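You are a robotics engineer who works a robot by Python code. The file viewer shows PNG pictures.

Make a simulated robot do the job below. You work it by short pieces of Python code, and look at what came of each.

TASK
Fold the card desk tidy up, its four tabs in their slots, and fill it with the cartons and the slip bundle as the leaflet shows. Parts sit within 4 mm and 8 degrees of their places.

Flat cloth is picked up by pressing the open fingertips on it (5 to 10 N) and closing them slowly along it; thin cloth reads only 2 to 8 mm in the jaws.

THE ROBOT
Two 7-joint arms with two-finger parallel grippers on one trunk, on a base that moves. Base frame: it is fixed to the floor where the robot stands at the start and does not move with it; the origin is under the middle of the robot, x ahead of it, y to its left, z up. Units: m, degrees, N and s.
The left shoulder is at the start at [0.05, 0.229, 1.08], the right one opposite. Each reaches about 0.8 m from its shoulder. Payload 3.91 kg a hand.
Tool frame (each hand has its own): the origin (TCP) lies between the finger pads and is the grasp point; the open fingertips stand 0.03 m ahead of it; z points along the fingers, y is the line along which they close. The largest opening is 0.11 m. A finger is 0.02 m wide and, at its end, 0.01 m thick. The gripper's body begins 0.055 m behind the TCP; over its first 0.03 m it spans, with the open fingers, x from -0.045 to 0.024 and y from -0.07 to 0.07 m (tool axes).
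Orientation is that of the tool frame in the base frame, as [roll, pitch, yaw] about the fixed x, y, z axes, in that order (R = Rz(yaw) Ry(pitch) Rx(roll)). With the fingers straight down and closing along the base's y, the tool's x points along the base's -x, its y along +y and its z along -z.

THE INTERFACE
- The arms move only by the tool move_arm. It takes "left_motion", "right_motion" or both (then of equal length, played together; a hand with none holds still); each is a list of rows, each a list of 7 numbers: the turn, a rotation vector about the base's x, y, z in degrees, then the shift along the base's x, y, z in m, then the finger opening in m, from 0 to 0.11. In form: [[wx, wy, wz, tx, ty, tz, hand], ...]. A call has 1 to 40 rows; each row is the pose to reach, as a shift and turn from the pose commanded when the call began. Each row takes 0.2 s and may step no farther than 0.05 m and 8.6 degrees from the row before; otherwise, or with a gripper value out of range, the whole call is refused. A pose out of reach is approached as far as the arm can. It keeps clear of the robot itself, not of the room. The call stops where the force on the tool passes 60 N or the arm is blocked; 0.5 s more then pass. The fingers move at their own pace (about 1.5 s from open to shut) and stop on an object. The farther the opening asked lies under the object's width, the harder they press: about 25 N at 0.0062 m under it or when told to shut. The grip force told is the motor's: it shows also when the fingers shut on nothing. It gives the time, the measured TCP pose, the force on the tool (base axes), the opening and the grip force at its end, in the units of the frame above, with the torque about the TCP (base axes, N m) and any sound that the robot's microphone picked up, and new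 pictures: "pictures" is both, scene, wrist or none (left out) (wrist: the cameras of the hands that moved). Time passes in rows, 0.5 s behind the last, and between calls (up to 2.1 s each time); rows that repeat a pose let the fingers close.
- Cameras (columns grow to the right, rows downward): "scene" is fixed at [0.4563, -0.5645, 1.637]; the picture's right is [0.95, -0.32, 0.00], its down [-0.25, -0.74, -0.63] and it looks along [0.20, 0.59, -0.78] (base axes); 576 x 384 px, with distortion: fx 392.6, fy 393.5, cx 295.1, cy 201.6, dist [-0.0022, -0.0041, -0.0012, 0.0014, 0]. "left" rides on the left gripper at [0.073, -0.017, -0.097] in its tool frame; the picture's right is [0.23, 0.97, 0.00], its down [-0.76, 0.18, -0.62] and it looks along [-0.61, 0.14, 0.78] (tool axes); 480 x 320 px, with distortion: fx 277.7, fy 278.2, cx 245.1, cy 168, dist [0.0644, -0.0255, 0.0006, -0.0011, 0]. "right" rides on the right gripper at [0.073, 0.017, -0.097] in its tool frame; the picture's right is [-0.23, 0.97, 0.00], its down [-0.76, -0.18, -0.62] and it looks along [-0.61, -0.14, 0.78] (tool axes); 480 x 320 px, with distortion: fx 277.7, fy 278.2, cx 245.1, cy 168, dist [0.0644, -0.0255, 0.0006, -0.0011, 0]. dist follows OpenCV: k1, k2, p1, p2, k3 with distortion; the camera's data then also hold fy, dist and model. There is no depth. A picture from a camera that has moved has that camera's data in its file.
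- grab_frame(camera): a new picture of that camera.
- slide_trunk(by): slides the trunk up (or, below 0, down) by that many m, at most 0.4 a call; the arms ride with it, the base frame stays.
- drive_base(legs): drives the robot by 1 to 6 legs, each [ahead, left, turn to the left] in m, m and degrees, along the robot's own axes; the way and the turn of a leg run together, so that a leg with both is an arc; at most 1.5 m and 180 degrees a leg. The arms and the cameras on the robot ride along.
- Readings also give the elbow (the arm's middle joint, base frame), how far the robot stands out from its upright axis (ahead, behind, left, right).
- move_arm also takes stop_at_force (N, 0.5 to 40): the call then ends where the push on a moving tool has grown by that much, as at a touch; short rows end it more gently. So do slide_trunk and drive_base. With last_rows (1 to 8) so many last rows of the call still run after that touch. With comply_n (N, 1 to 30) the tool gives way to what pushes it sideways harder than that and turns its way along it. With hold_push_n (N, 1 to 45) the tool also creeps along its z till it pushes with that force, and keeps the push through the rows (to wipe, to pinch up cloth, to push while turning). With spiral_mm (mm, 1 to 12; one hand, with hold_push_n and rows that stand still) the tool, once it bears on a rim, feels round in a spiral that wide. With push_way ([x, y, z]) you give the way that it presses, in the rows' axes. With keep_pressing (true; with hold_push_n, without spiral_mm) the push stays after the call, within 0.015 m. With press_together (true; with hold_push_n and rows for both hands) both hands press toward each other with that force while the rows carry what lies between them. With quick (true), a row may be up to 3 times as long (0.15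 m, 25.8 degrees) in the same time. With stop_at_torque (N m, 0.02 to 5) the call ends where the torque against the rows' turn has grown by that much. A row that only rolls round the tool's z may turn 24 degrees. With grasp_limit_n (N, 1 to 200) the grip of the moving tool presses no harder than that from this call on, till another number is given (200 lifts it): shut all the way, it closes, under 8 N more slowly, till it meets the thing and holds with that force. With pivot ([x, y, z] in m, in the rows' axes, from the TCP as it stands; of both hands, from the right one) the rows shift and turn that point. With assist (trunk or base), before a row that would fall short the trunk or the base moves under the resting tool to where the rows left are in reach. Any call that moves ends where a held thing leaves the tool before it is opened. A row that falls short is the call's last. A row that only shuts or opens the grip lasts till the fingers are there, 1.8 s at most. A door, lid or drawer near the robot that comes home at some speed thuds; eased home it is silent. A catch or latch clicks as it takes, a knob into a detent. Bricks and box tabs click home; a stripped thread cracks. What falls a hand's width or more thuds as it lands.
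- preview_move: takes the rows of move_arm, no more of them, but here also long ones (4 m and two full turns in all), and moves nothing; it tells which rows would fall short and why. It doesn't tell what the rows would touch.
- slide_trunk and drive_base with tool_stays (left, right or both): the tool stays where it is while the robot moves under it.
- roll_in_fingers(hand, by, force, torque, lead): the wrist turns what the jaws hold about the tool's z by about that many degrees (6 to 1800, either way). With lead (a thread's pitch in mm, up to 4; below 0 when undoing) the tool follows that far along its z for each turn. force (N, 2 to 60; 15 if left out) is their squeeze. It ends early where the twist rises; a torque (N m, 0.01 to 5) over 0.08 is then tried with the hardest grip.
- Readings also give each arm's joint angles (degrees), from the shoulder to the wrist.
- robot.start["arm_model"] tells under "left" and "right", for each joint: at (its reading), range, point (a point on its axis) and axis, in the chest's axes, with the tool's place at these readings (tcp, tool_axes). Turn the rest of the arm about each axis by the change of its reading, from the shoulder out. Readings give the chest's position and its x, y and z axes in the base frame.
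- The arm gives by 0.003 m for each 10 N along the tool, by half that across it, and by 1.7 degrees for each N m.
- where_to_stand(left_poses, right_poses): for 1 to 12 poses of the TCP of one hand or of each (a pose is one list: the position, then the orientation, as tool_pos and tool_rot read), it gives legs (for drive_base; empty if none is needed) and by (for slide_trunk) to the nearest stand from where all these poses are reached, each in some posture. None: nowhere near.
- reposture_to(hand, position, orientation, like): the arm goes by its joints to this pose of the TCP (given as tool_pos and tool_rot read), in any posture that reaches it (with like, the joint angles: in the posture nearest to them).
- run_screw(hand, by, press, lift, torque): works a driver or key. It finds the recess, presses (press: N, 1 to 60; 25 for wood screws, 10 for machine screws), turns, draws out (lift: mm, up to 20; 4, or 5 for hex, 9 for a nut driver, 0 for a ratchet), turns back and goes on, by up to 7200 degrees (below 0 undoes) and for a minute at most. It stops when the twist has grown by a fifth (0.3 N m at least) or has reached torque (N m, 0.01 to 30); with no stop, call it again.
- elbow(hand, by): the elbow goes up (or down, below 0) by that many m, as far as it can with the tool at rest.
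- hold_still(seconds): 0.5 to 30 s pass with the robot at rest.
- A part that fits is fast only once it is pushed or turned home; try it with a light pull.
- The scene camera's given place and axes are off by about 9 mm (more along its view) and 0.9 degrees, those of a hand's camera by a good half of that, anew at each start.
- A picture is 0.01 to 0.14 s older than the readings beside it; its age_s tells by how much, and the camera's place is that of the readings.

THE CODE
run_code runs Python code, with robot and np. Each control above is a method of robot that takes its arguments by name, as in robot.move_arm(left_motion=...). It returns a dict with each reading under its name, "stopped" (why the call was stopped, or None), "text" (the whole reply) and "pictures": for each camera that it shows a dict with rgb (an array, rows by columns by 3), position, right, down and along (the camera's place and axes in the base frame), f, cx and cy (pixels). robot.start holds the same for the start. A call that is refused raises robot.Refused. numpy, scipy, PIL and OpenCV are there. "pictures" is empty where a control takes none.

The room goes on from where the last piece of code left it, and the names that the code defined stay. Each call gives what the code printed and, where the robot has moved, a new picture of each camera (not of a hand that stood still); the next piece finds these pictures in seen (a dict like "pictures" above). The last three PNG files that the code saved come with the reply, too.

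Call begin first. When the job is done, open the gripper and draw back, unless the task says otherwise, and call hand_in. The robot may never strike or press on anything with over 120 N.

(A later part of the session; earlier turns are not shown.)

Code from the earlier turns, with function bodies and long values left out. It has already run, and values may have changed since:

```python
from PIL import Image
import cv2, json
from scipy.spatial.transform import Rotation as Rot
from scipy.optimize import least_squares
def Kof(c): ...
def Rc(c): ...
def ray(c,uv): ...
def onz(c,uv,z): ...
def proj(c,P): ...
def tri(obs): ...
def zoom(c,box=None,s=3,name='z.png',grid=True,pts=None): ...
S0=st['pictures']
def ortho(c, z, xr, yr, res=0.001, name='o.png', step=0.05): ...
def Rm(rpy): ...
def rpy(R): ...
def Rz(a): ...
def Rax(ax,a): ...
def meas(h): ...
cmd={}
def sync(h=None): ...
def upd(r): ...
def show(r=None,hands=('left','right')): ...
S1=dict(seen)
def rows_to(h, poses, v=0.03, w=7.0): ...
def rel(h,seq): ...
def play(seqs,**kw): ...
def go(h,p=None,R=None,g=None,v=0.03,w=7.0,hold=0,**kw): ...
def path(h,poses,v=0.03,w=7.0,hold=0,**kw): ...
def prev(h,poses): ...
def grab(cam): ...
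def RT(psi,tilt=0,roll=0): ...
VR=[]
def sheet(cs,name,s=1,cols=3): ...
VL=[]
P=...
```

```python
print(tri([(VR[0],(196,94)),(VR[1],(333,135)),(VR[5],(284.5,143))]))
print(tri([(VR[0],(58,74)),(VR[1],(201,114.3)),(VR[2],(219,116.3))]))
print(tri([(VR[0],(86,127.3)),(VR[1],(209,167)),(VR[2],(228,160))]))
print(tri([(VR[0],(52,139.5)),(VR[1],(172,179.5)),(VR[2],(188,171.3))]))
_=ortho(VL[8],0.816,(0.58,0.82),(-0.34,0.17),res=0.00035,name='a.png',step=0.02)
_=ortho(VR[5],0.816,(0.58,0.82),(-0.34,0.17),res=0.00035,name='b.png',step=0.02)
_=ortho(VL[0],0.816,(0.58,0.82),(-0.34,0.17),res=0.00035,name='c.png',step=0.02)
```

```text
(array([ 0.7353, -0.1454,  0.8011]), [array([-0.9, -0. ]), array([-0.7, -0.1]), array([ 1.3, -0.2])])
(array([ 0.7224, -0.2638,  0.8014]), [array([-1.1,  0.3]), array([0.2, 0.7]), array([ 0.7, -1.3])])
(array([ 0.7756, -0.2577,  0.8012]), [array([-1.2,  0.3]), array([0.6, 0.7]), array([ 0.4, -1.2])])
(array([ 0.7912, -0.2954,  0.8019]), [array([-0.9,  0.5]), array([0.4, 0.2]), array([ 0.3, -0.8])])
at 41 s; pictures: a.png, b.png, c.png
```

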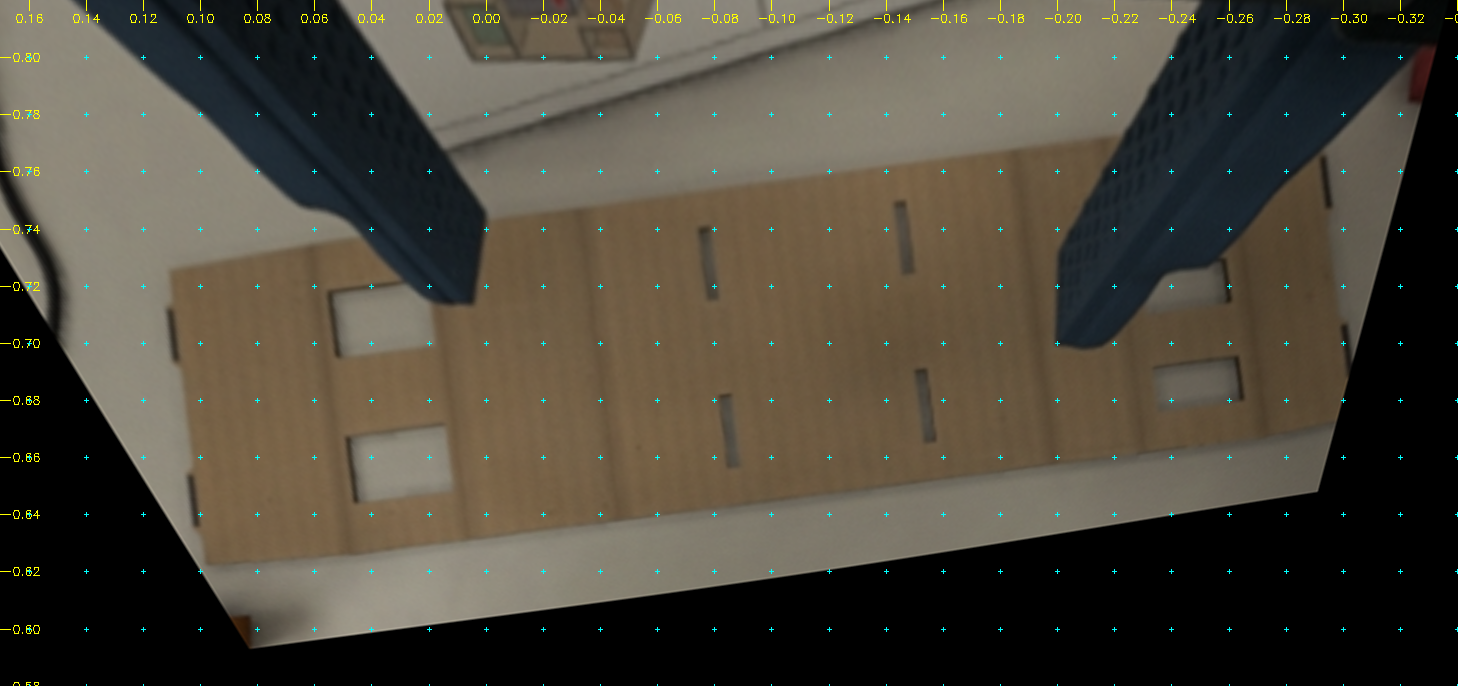

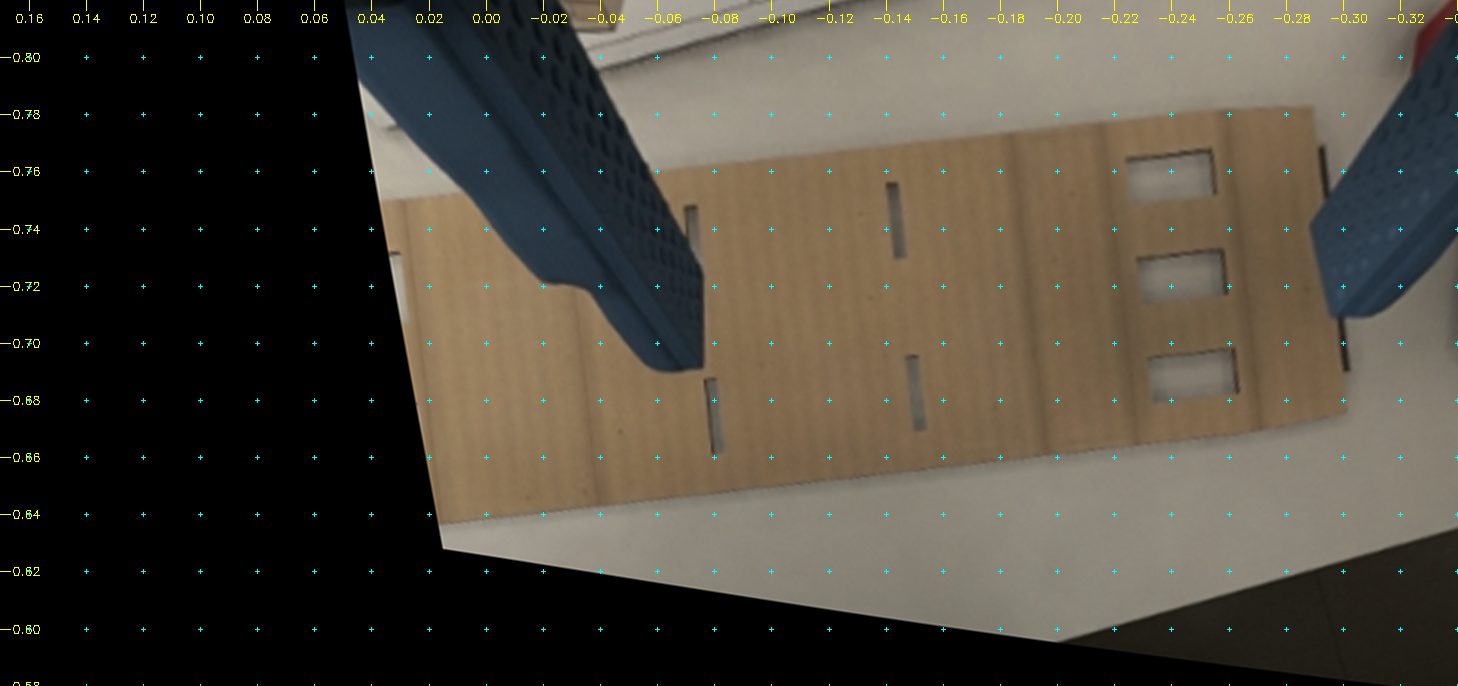

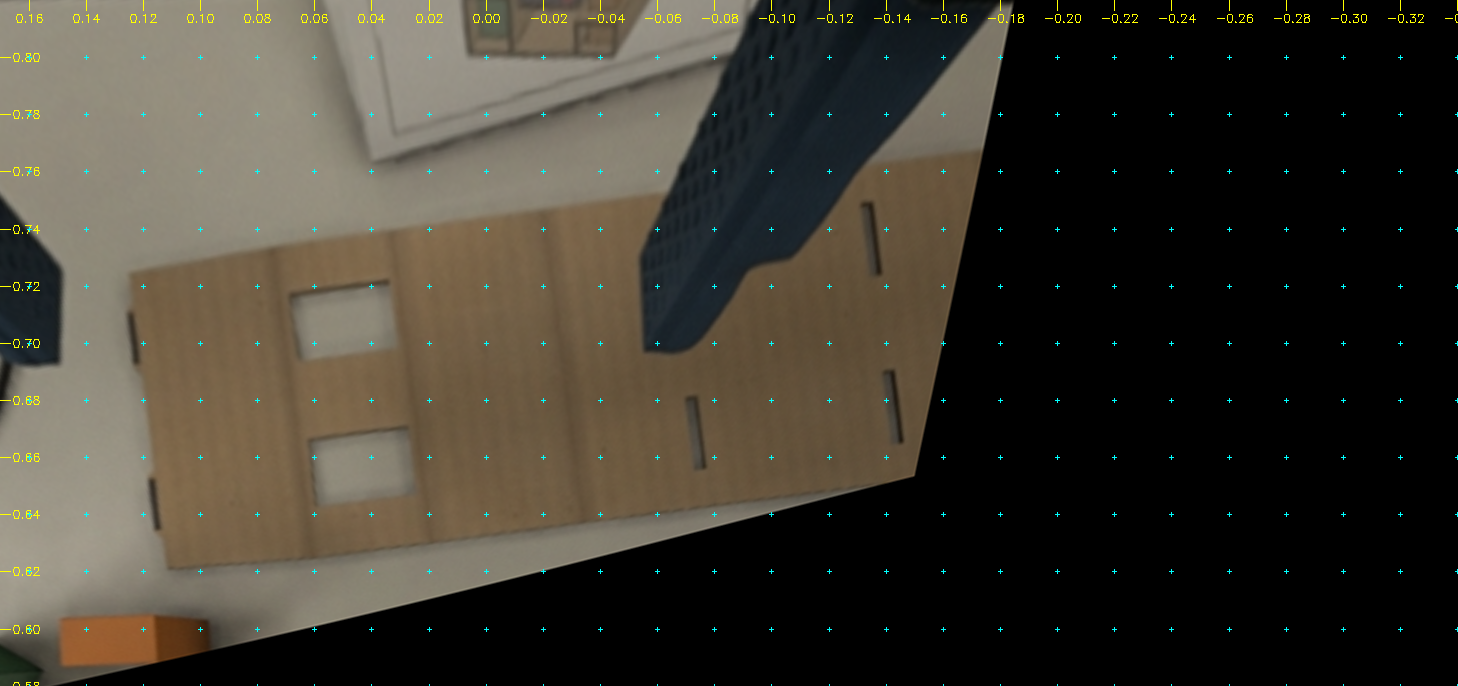

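```python
from scipy.ndimage import map_coordinates, gaussian_filter
HE={'left':np.zeros(6),'right':np.zeros(6)}
def fixcam(c,he=None):
    he=HE[c['hand']] if he is None else he
    R=Rc(c);U,_,Vt=np.linalg.svd(R);R=U@Vt
    d=dict(c);d['position']=np.array(c['position'])+R@he[:3]
    R2=R@Rot.from_rotvec(he[3:]).as_matrix()
    d['right'],d['down'],d['along']=R2.T;return d
def fproj(c,P):
    q=(np.atleast_2d(P)-c['position'])@Rc(c)
    x=q[:,0]/q[:,2];y=q[:,1]/q[:,2];k1,k2,p1,p2,k3=c['dist'];r2=x*x+y*y
    f=1+k1*r2+k2*r2*r2
    return np.c_[c['f']*(x*f+2*p1*x*y+p2*(r2+2*x*x))+c['cx'],c['fy']*(y*f+p1*(r2+2*y*y)+2*p2*x*y)+c['cy']]
names=['W','su','sw','sv','sl','L0','L1','Lv','Lw','R0','R1','Rv','Rw']
g0=dict(W=0.059,su=0.0368,sw=0.0024,sv=0.031,sl=0.0137,L0=0.139,L1=0.176,Lv=0.027,Lw=0.0125,R0=-0.155,R1=-0.122,Rv=0.037,Rw=0.0088)
def edges(g):
    E=[]  # (a,b,normal pointing out of the card material), card coords (across, along)
    def rect(x0,x1,y0,y1):
        E.extend([((x0,y0),(x0,y1),(1,0)),((x1,y0),(x1,y1),(-1,0)),((x0,y0),(x1,y0),(0,1)),((x0,y1),(x1,y1),(0,-1))])
    for a in(-1,1):
        for b in(-1,1): rect(a*g['sv']-g['sl'],a*g['sv']+g['sl'],b*g['su']-g['sw'],b*g['su']+g['sw'])
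        rect(a*g['Lv']-g['Lw'],a*g['Lv']+g['Lw'],g['L0'],g['L1'])
        for y0 in np.arange(-0.15,0.17,0.04): E.append(((a*g['W'],y0),(a*g['W'],y0+0.04),(a,0)))
    for a in(-1,0,1): rect(a*g['Rv']-g['Rw'],a*g['Rv']+g['Rw'],g['R0'],g['R1'])
    return E
def samples(g):
    P=[];N=[]
    for a,b,n in edges(g):
        for t in (0.3,0.5,0.7):
            P.append(np.array(a)*(1-t)+np.array(b)*t);N.append(n)
    return np.c_[np.array(P),np.zeros(len(P))],np.c_[np.array(N,float),np.zeros(len(N))]
def c2w(pose,P): return np.array(P)@Rz(pose[3]).T+np.array(pose[:3])
def chroma(c):
    im=c['rgb'].astype(float);return gaussian_filter(im[...,0]-im[...,2],0.6)
def findedges(c,Pw,Nw,rng):
    uv=fproj(c,Pw);n=fproj(c,Pw+Nw*0.001)-uv
    T=np.cross(Nw,[0,0,1.]);t=fproj(c,Pw+T*0.001)-uv;t/=np.linalg.norm(t,axis=1)[:,None]
    n=n-t*np.sum(n*t,1)[:,None];n/=np.linalg.norm(n,axis=1)[:,None]
    ch=chroma(c);s=np.arange(-rng-2,rng+2.01,0.25);out=[]
    front=((Pw-c['position'])@np.array(c['along']))>0.05
    for i in range(len(uv)):
        if not(front[i] and 6<uv[i,0]<ch.shape[1]-6 and 6<uv[i,1]<ch.shape[0]-6): continue
        pr=np.mean([map_coordinates(ch,[uv[i,1]+s*n[i,1]+k*t[i,1],uv[i,0]+s*n[i,0]+k*t[i,0]],order=1) for k in(-1,0,1)],0)
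        if pr.min()<-4: continue
        d=pr[:-8]-pr[8:];j=np.argmax(d)
        if d[j]<11 or j==0 or j==len(d)-1 or pr[j]<30: continue
        w=np.clip(d-0.6*d[j],0,None);w[np.abs(np.arange(len(d))-j)>8]=0
        off=(w*s[4:-4]).sum()/w.sum()
        out.append((i,uv[i]+off*n[i],n[i]))
    return out
pose=np.array([0.7125,-0.1135,0.801,7.3])
P,N=samples(g0)
for c,nm in((VR[0],'a.png'),(VL[8],'b.png'),(VL[4],'c.png')): zoom(c,s=3,name=nm,pts=fproj(c,c2w(pose,P)))
```

```text
at 41 s; pictures: a.png, b.png, c.png
```

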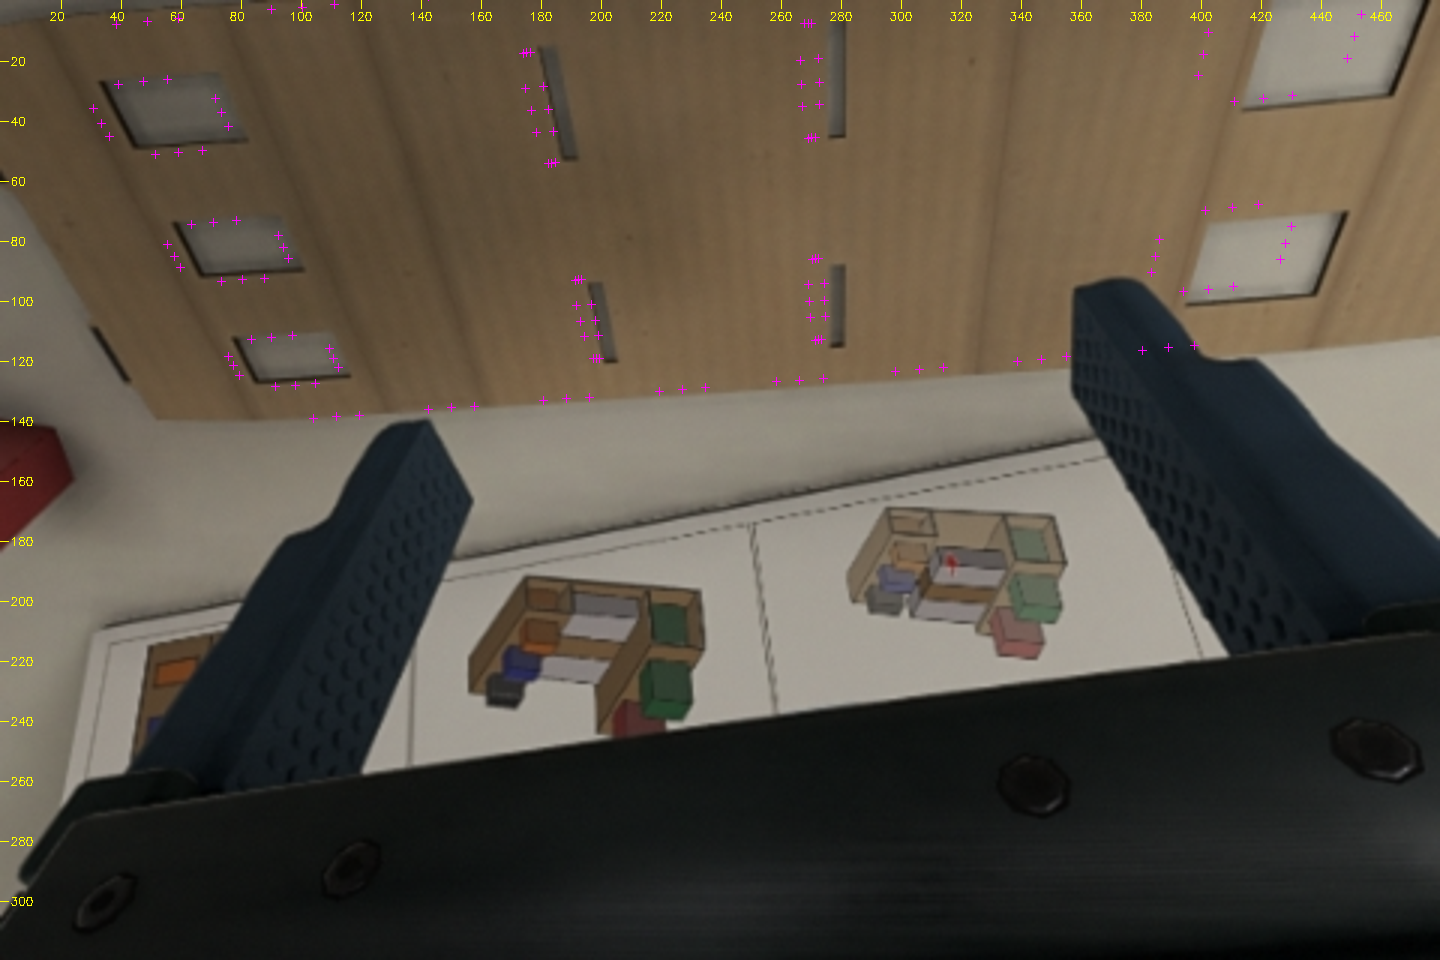

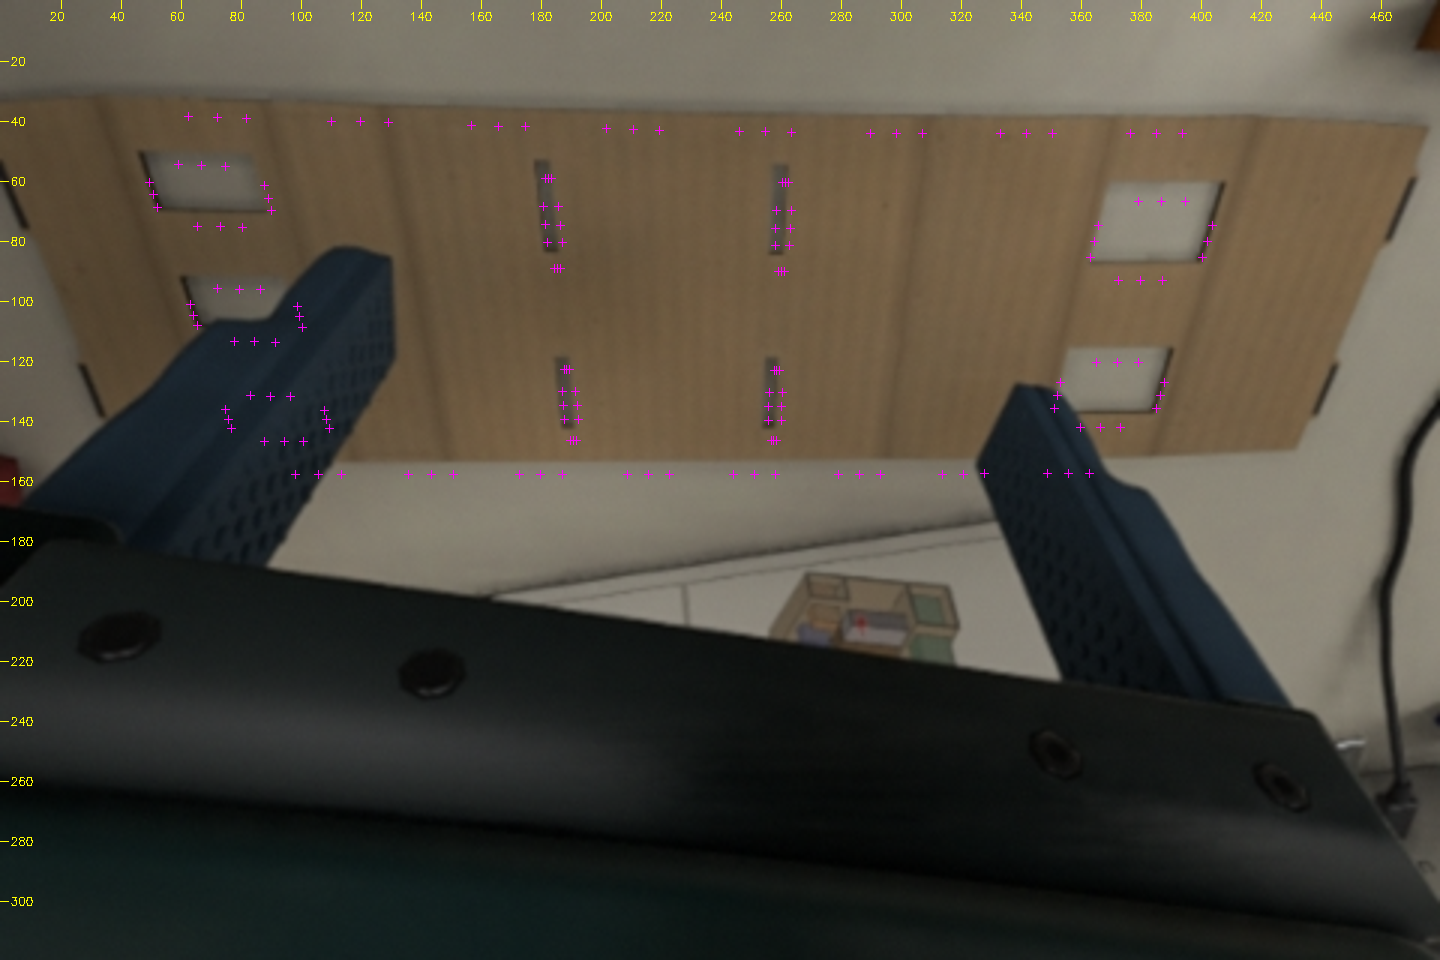

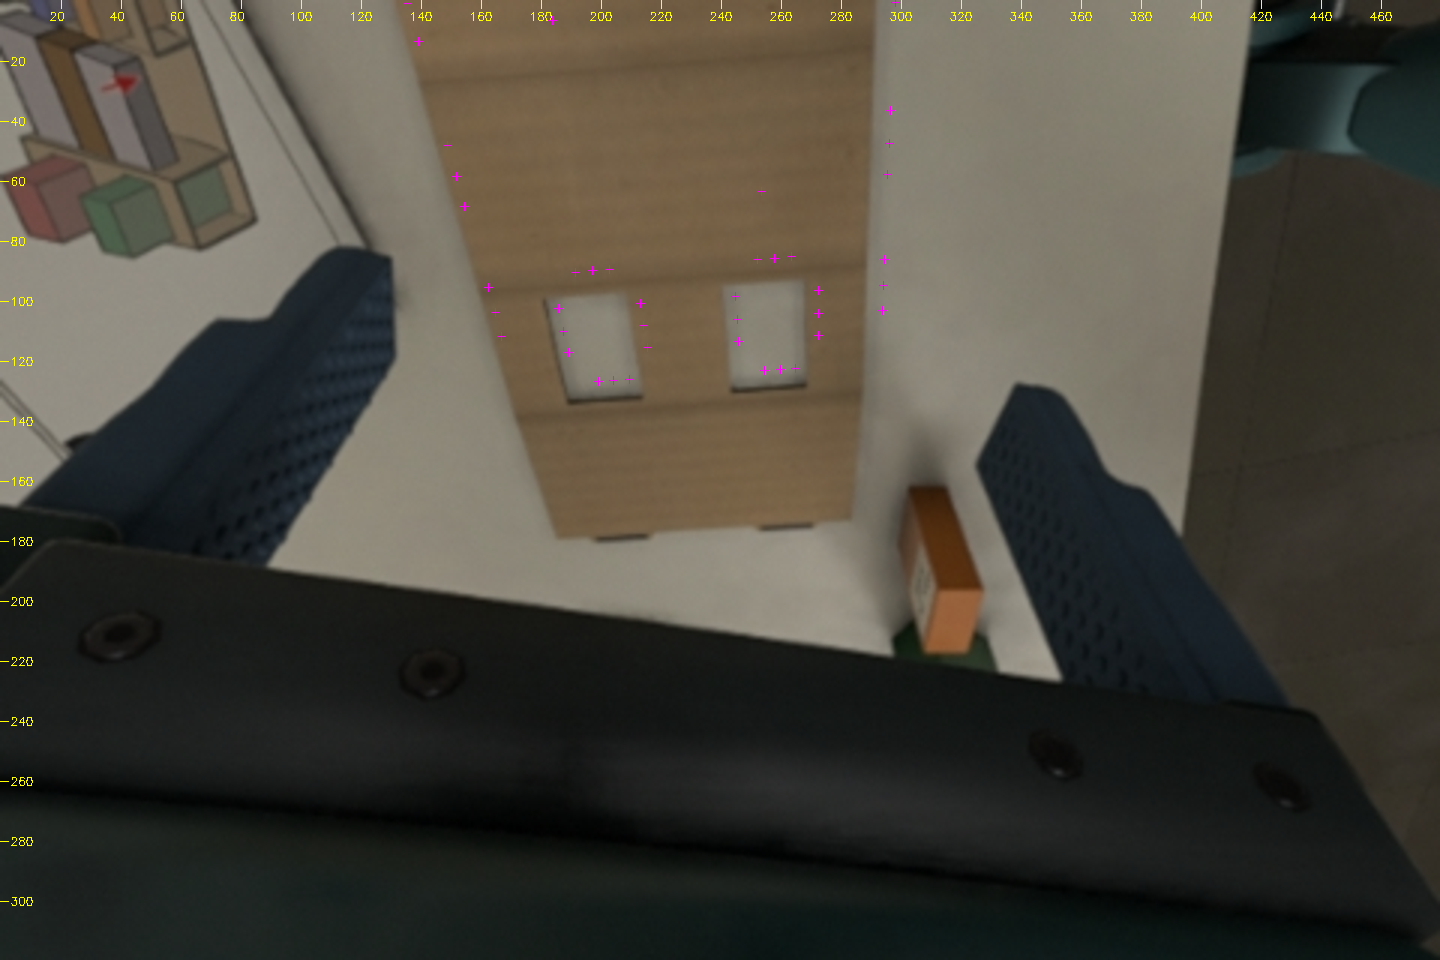

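```python
ALL=VR+VL
x=np.r_[np.zeros(12),pose,[g0[k] for k in names]]
def unpack(x): return {'left':x[:6],'right':x[6:12]},x[12:16],dict(zip(names,x[16:16+len(names)]))
for rng in (14,10,6,4,3,2.5):
    he,ps,g=unpack(x);P,N=samples(g);obs=[]
    for c in ALL:
        o=findedges(fixcam(c,he[c['hand']]),c2w(ps,P),N@Rz(ps[3]).T,rng)
        obs.append((np.array([a[0] for a in o]),np.array([a[1] for a in o]),np.array([a[2] for a in o])))
    def res(x,split=False):
        he,ps,g=unpack(x);P,N=samples(g);Pw=c2w(ps,P);out=[]
        for c,(i,uv,n) in zip(ALL,obs):
            out.append(np.sum((fproj(fixcam(c,he[c['hand']]),Pw[i])-uv)*n,1))
        if split: return out
        return np.concatenate(out+[x[:3]/0.003,x[3:6]/0.006,x[6:9]/0.003,x[9:12]/0.006])
    s=least_squares(res,x,loss='soft_l1',f_scale=0.7,x_scale=np.r_[np.full(15,1e-3),0.1,np.full(len(names),1e-3)]);x=s.x
    print(rng,len(s.fun),np.median(np.abs(s.fun)))
he,ps,g=unpack(x);print(he,ps,{k:round(v,4) for k,v in g.items()})
print([round(float(np.sqrt(np.median(r**2))),2) for r in res(x,True)])
```

```text
14 1219 0.42871148545488696
10 1399 0.4167671312988005
6 1423 0.41699481976802877
4 1434 0.41813569147259233
3 1433 0.41630218689634674
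2.5 1434 0.4165960609070396
{'left': array([ 0.006 ,  0.0012, -0.0085, -0.0091,  0.002 ,  0.0087]), 'right': array([-0.0006, -0.0027, -0.003 ,  0.0029, -0.0026, -0.0077])} [ 0.708  -0.1096  0.8017  6.9021] {'W': np.float64(0.0602), 'su': np.float64(0.0375), 'sw': np.float64(0.0024), 'sv': np.float64(0.0321), 'sl': np.float64(0.014), 'L0': np.float64(0.1455), 'L1': np.float64(0.1842), 'Lv': np.float64(0.0282), 'Lw': np.float64(0.0132), 'R0': np.float64(-0.1568), 'R1': np.float64(-0.1246), 'Rv': np.float64(0.0373), 'Rw': np.float64(0.0086)}
[0.14, 0.49, 0.31, 1.5, 0.12, 0.42, 0.61, 0.53, 0.47, 0.59, 0.32, 0.28, 0.4, 0.97, 0.46, 0.31, 0.65, 0.43]
at 41 s; pictures: none, as the robot has not moved
```

```python
HE={k:v.copy() for k,v in he.items()};CARD=ps.copy();G=dict(g)
def plane_img(c,O,A,B,ar,br,res):
    # columns run along A (ar[0]->ar[1]), rows along B
    a=np.arange(ar[0],ar[1],res*np.sign(ar[1]-ar[0]));b=np.arange(br[0],br[1],res*np.sign(br[1]-br[0]))
    AA,BB=np.meshgrid(a,b);P=np.array(O)+AA.reshape(-1,1)*np.array(A)+BB.reshape(-1,1)*np.array(B)
    uv=fproj(c,P);q=(P-c['position'])@Rc(c);bad=(q[:,2]<=0)|((q[:,0]**2+q[:,1]**2)>2*q[:,2]**2);uv[bad]=-99
    return cv2.remap(c['rgb'],uv[:,0].reshape(AA.shape).astype('f4'),uv[:,1].reshape(AA.shape).astype('f4'),cv2.INTER_CUBIC)
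def ticks(o,ar,br,res,step=0.01,cross=True):
    o=np.ascontiguousarray(o).copy();sa=np.sign(ar[1]-ar[0]);sb=np.sign(br[1]-br[0])
    A=np.arange(np.ceil(min(ar)/step),max(ar)/step)*step;B=np.arange(np.ceil(min(br)/step),max(br)/step)*step
    for a in A:
        X=int(round((a-ar[0])*sa/res));cv2.line(o,(X,0),(X,8),(255,255,0),1);cv2.putText(o,'%d'%round(a*1000),(X-12,20),0,.38,(255,255,0),1)
    for b in B:
        Y=int(round((b-br[0])*sb/res));cv2.line(o,(0,Y),(8,Y),(255,255,0),1);cv2.putText(o,'%d'%round(b*1000),(10,Y+4),0,.38,(255,255,0),1)
        if cross:
            for a in A: cv2.circle(o,(int(round((a-ar[0])*sa/res)),Y),1,(0,255,255),-1)
    return o
def cardview(c,ar,br,res,z=0,pose=None):
    pose=CARD if pose is None else pose;R=Rz(pose[3])
    return plane_img(c,np.array(pose[:3])+[0,0,z],R[:,1],R[:,0],ar,br,res)
def merged(cs,ar,br,res):
    st_=[]
    for c in cs:
        o=cardview(fixcam(c),ar,br,res).astype(float)
        bad=(o[...,2]>o[...,0]-2)|(o.sum(2)<12);bad=cv2.dilate(cv2.erode(bad.astype('u1'),np.ones((15,15))),np.ones((25,25)))>0
        o[bad]=np.nan;st_.append(o)
    return np.nan_to_num(np.nanmedian(st_,0)).astype('u1')
import warnings;warnings.filterwarnings('ignore')
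ar,br=(0.26,0.02),(0.08,-0.08)
mL=merged([VL[i] for i in(0,1,2,3,6,8)],ar,br,0.00018);Image.fromarray(ticks(mL,ar,br,0.00018)).save('a.png')
ar2=(0.0,-0.24)
mR=merged([VR[i] for i in(0,1,2,4,5,7)],ar2,br,0.00018);Image.fromarray(ticks(mR,ar2,br,0.00018)).save('b.png')
Image.fromarray(ticks(cardview(fixcam(VR[2]),(-0.15,-0.22),br,0.00015),(-0.15,-0.22),br,0.00015)).save('c.png')
```

```text
at 41 s; pictures: a.png, b.png, c.png
```

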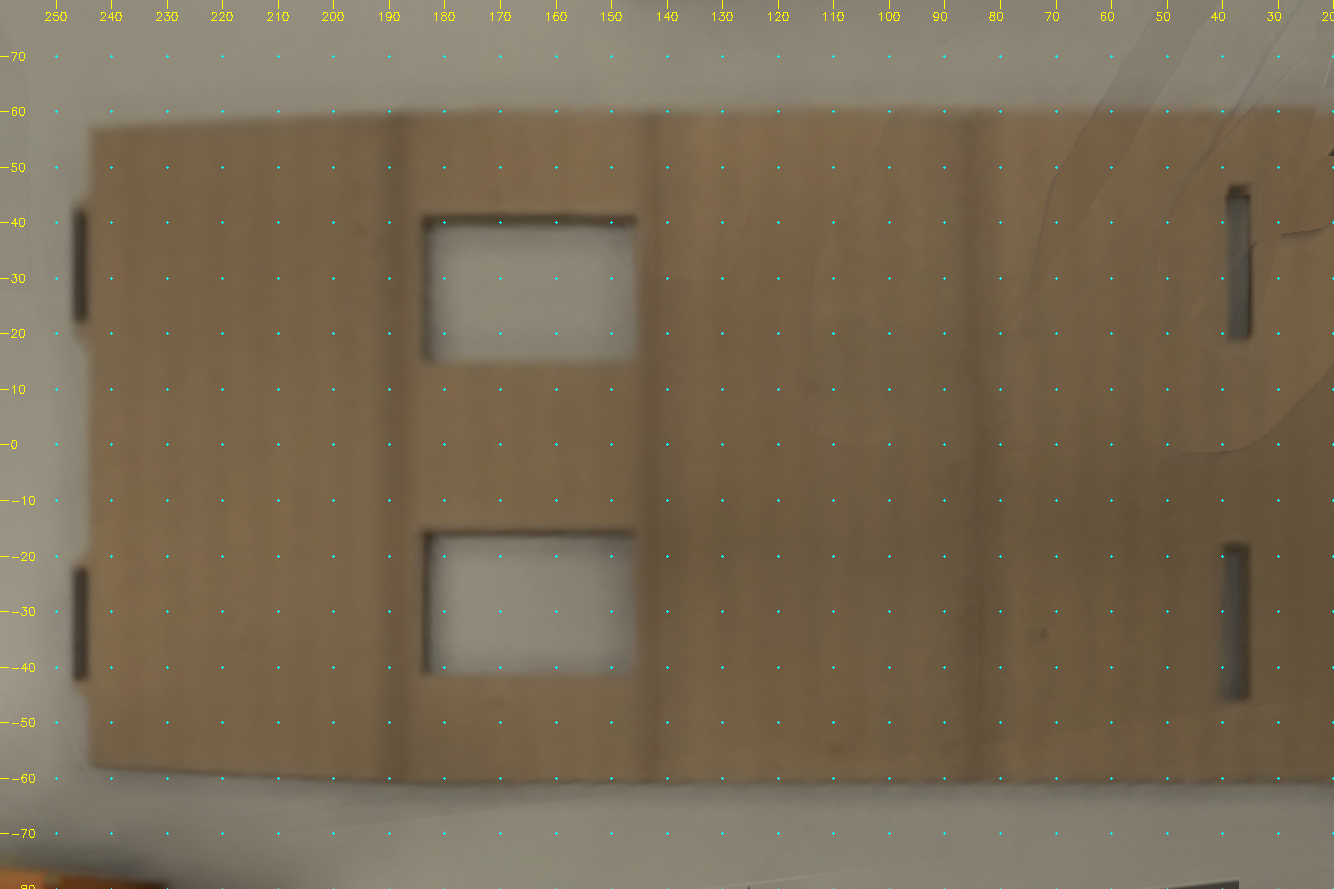

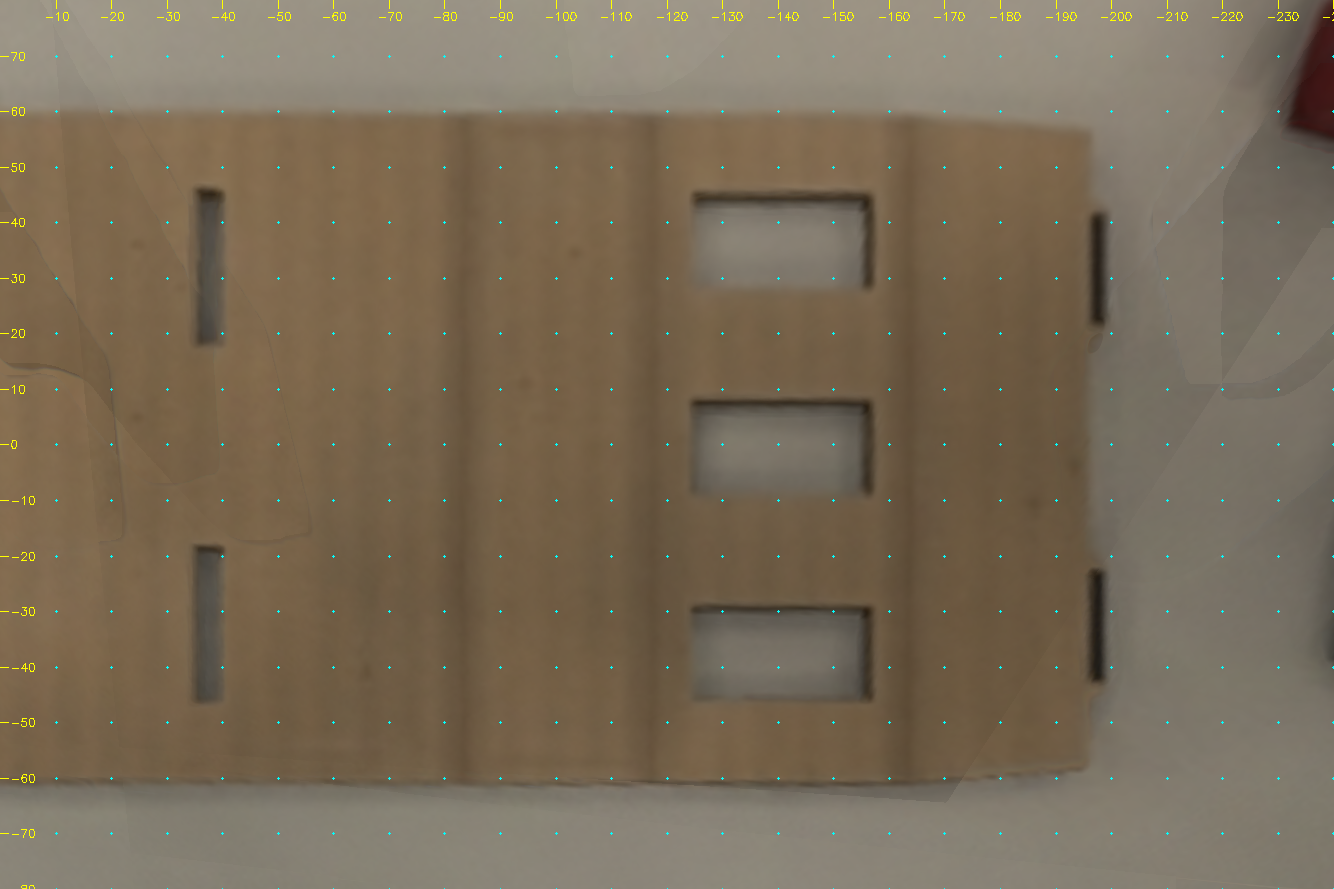

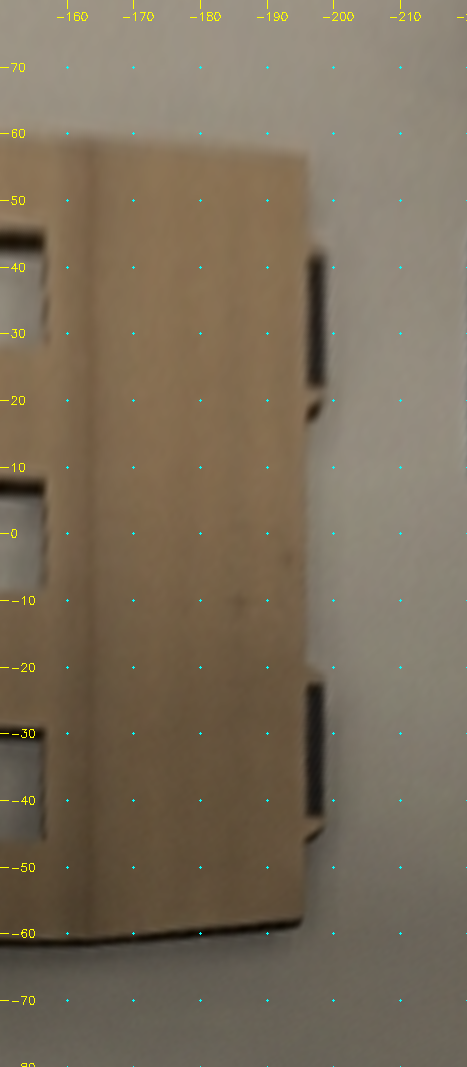

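```python
for k in('left','right'):
    S0[k]['hand']=k;S1[k]['hand']=k
cR=grab('right')
r=go('left',(0.53,0.12,1.02),RT(5,0),hold=1);cL=grab('left');show(hands=['left'])
_=ortho(fixcam(cR),0.7995,(0.40,0.9),(-0.55,0.45),res=0.0007,name='a.png')
_=ortho(fixcam(cL),0.7995,(0.40,0.9),(-0.55,0.45),res=0.0007,name='b.png')
zoom(cL,s=3,name='c.png')
```

```text
left [0.5296 0.1179 1.0211] [-179.9    0.1 -174.9] F [-0.2, -0.8, 0.4] M [-0.02, 0.04, 0.01] w 0.1101 g 0.0
  t 43.5 stopped None ["left joints allow a turn about the tool's z of: [60.0, -290.0]"]
at 43 s; pictures: scene, left, a.png, b.png, c.png
```

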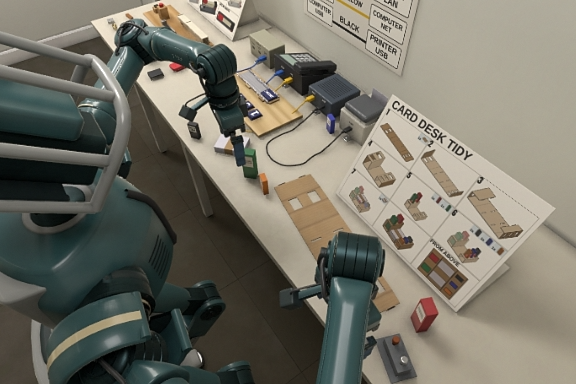

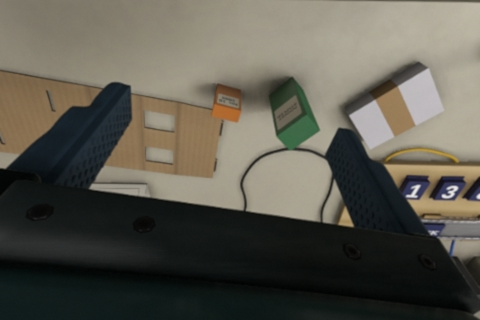

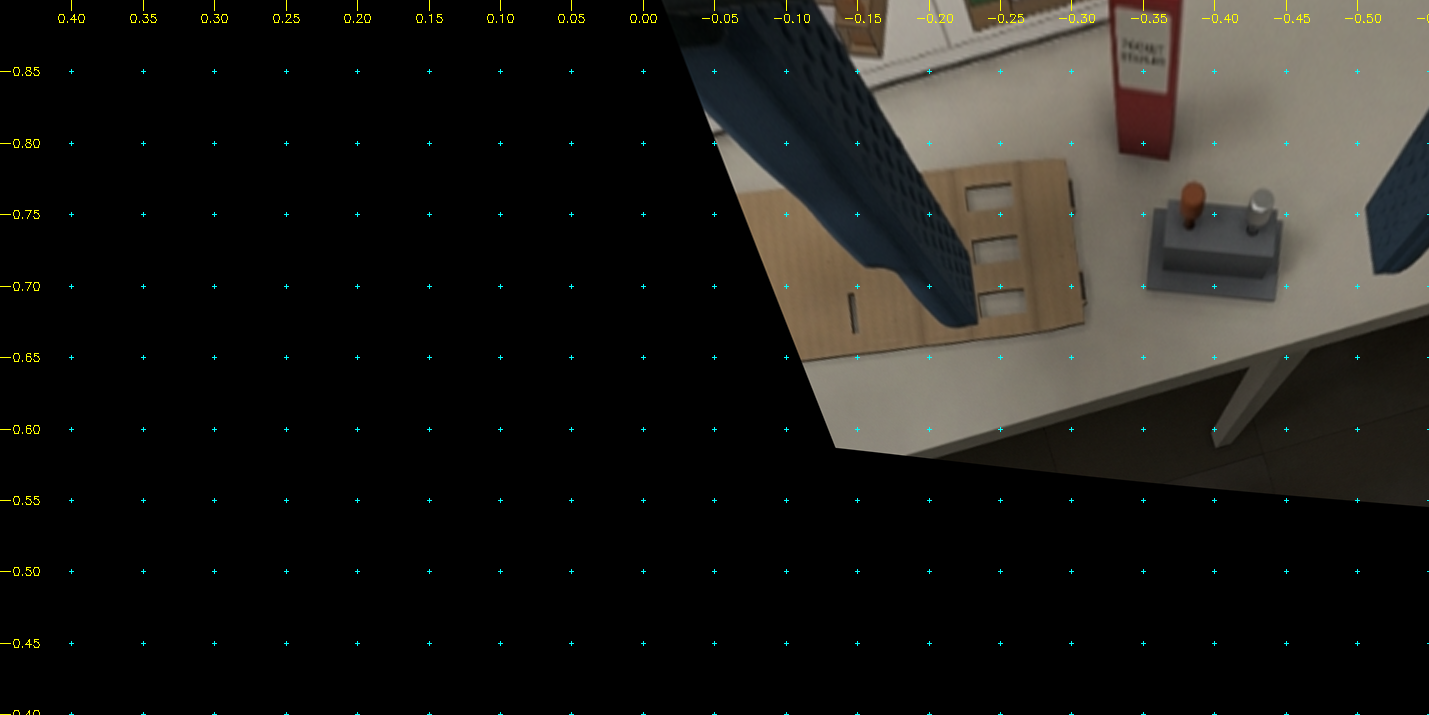

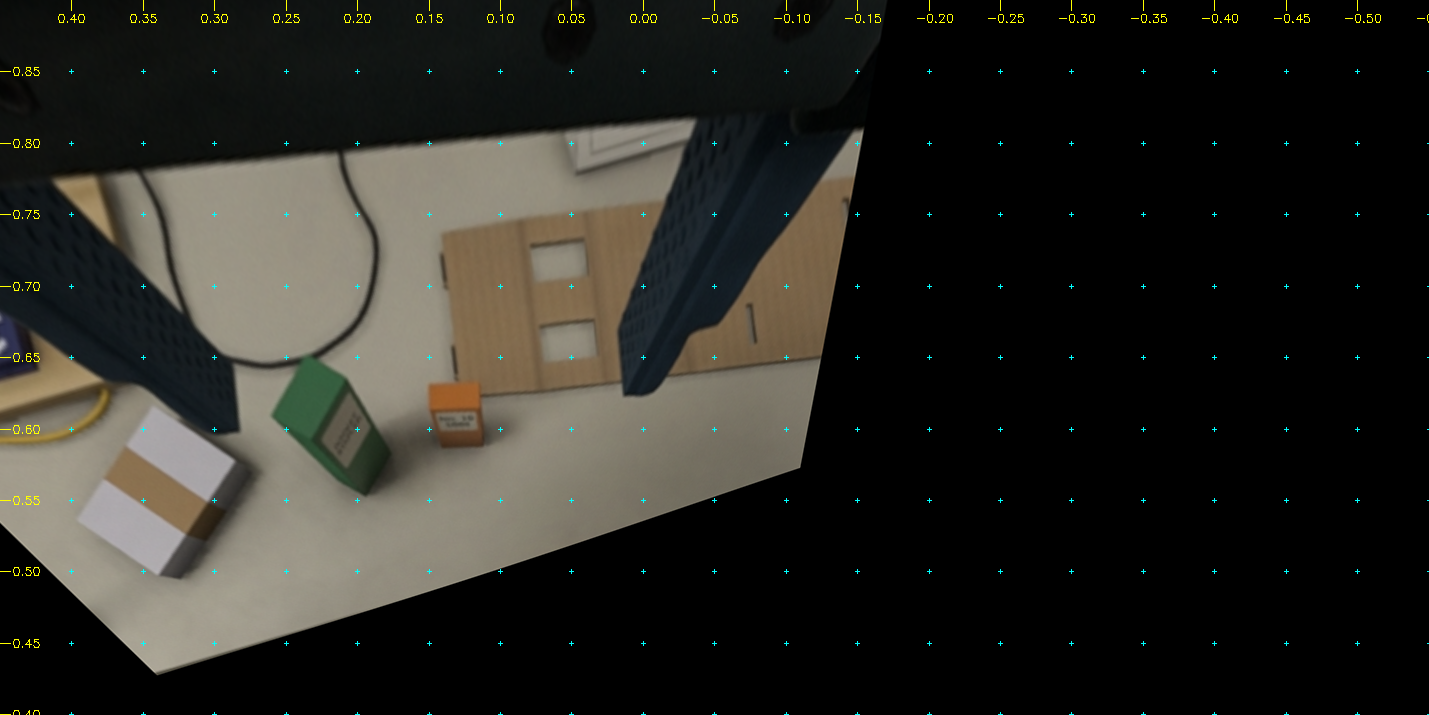

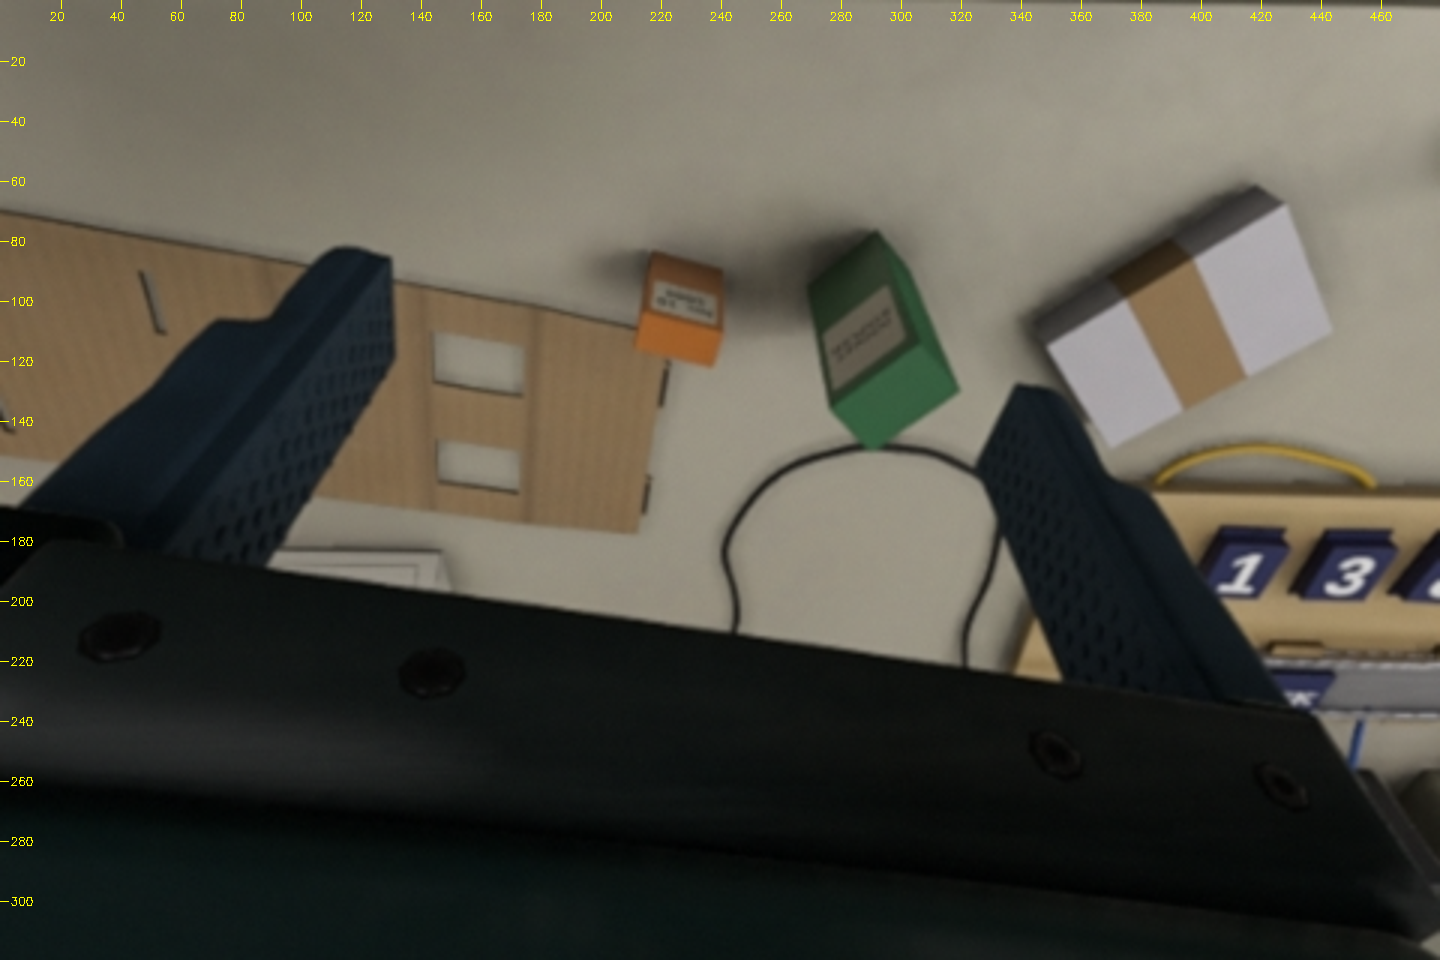

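```python
PSI=16.4;E0=np.array([0.5815,-0.185,0]);TD=Rz(PSI)[:,0];TA=Rz(PSI)[:,1]
def T(d,a,z): return E0+d*TD+a*TA+np.array([0,0,z])
def Tinv(p): q=np.array(p[:3])-E0;return np.array([q@TD,q@TA,q[2]])
r=go('left',(0.52,0.16,1.05),RT(7,0))
p=c2w(CARD,[0.02,0,0]);print(p)
r=go('right',(p[0],p[1],0.92),RT(CARD[3]));
r=go('right',(p[0],p[1],0.845),RT(CARD[3]),hold=2);show(hands=['right'])
r=go('right',(p[0],p[1],0.822),v=0.001,stop_at_force=3);show(hands=['right'])
r=upd(robot.hold_still(seconds=1));show(hands=['right'])
```

```text
[ 0.7278 -0.1072  0.8017]
right [ 0.7275 -0.1064  0.8453] [ 179.9    0.  -172.8] F [0.1, 1.1, -0.4] M [0.01, 0.02, -0.02] w 0.1098 g 0.1
  t 48.4 stopped None ["right joints allow a turn about the tool's z of: [290.0, -50.0]"]
right [ 0.728  -0.1069  0.8334] [ 180.     0.  -172.8] F [-0.4, -0.3, 0.3] M [-0.02, -0.02, 0.01] w 0.1098 g 0.0
  t 52.0 stopped stopped in row 15 (right hand): the force on the tool changed by as much as was asked; the commanded pose now lies on the row's line, as far along as the tool got ["right joints allow a turn about the tool's z of: [290.0, -50.0]", "stopped in row 15 (right hand): the force on the tool changed by as much as was asked; the commanded pose now lies on the row's line, as far along as the tool got"]
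right [ 0.728  -0.1069  0.8335] [ 179.9    0.  -172.9] F [-0.9, 1.1, 1.2] M [-0.02, -0.03, -0.04] w 0.1098 g 0.2
  t 53.0 stopped None []
at 53 s; pictures: scene, right, left
```

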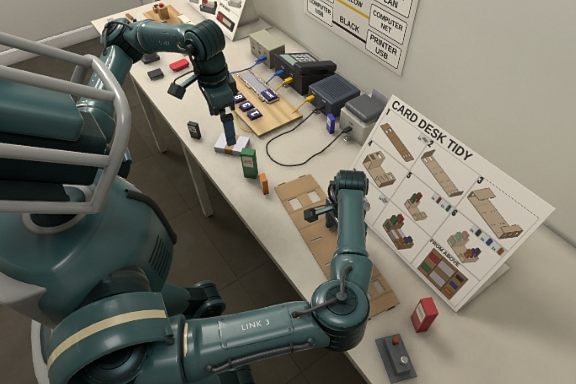

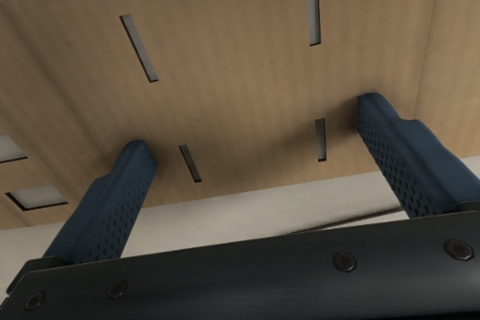

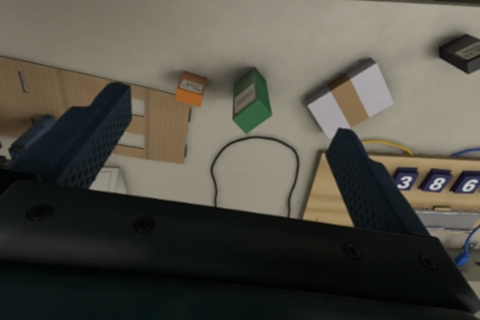

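```python
def cardfit(cs,p0,free=(0,1,3),rngs=(12,6,3,2.5),sel=None,verbose=True):
    P,N=samples(G)
    if sel is not None:
        m=sel(P);P=P[m];N=N[m]
    ps=np.array(p0,float);cs=[fixcam(c) for c in cs];free=list(free)
    for rng in rngs:
        obs=[]
        for c in cs:
            o=findedges(c,c2w(ps,P),N@Rz(ps[3]).T,rng)
            if o: obs.append((c,np.array([a[0] for a in o]),np.array([a[1] for a in o]),np.array([a[2] for a in o])))
        def res(x):
            q=ps.copy();q[free]=x;Pw=c2w(q,P)
            return np.concatenate([np.sum((fproj(c,Pw[i])-uv)*n,1) for c,i,uv,n in obs])
        s=least_squares(res,ps[free],loss='soft_l1',f_scale=0.7,x_scale=np.array([1e-3,1e-3,1e-3,0.1])[free]);ps[free]=s.x
    if verbose: print('card',ps,'T',Tinv(ps),'n',len(s.fun),'med',round(float(np.median(np.abs(s.fun))),2))
    return ps
c=grab('right');cardfit([c],CARD);cardfit([c],CARD,free=(0,1,2,3))
p0=cmd['right'][0].copy()
for dz in(0.001,0.002):
    r=go('right',p0-[0,0,dz],hold=3);show(hands=['right'])
```

```text
card [ 0.7089 -0.1096  0.8017  6.6968] T [0.1435 0.0363 0.8017] n 47 med 0.13
card [ 0.7089 -0.1096  0.8018  6.689 ] T [0.1435 0.0364 0.8018] n 46 med 0.11
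right [ 0.728  -0.1069  0.8334] [ 180.     0.  -172.9] F [0.6, -0.1, 2.4] M [-0.05, -0.01, 0.01] w 0.1098 g 0.1
  t 53.8 stopped None ["right joints allow a turn about the tool's z of: [290.0, -50.0]"]
right [ 0.7277 -0.1068  0.8333] [ 180.     0.1 -172.9] F [2.0, -0.4, 4.5] M [-0.05, 0.0, -0.01] w 0.1098 g 0.1
  t 54.7 stopped None ["right joints allow a turn about the tool's z of: [290.0, -50.0]"]
at 55 s; pictures: scene
```

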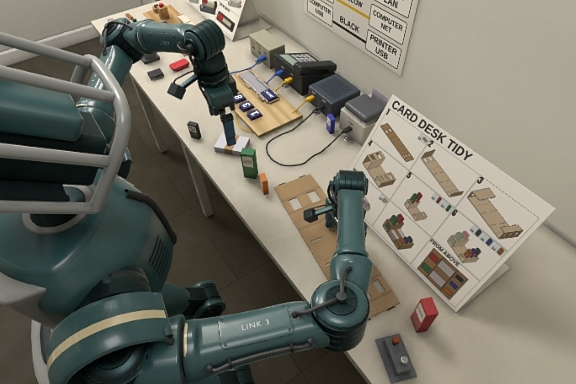

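```python
zc=p0[2]-0.0027
q=T(0.1435+0.02-0.02,0.018,zc)
r=go('right',q,RT(PSI),v=0.003,w=1.2,hold=2);show(hands=['right'])
c=grab('right');g=np.r_[T(0.1235,0.018,0.8017),PSI];cardfit([c],g)
zoom(c,s=2,name='a.png',pts=fproj(fixcam(c),c2w(g,samples(G)[0])))
```

```text
right [ 0.7135 -0.1266  0.833 ] [ 180.     0.3 -164.1] F [0.6, 2.8, 7.3] M [-0.04, -0.01, 0.02] w 0.1097 g 0.1
  t 57.0 stopped None ["right joints allow a turn about the tool's z of: [300.0, -40.0]"]
card [ 0.6969 -0.1283  0.8017 13.2727] T [0.1267 0.0218 0.8017] n 57 med 0.54
at 57 s; pictures: scene, right, a.png
```

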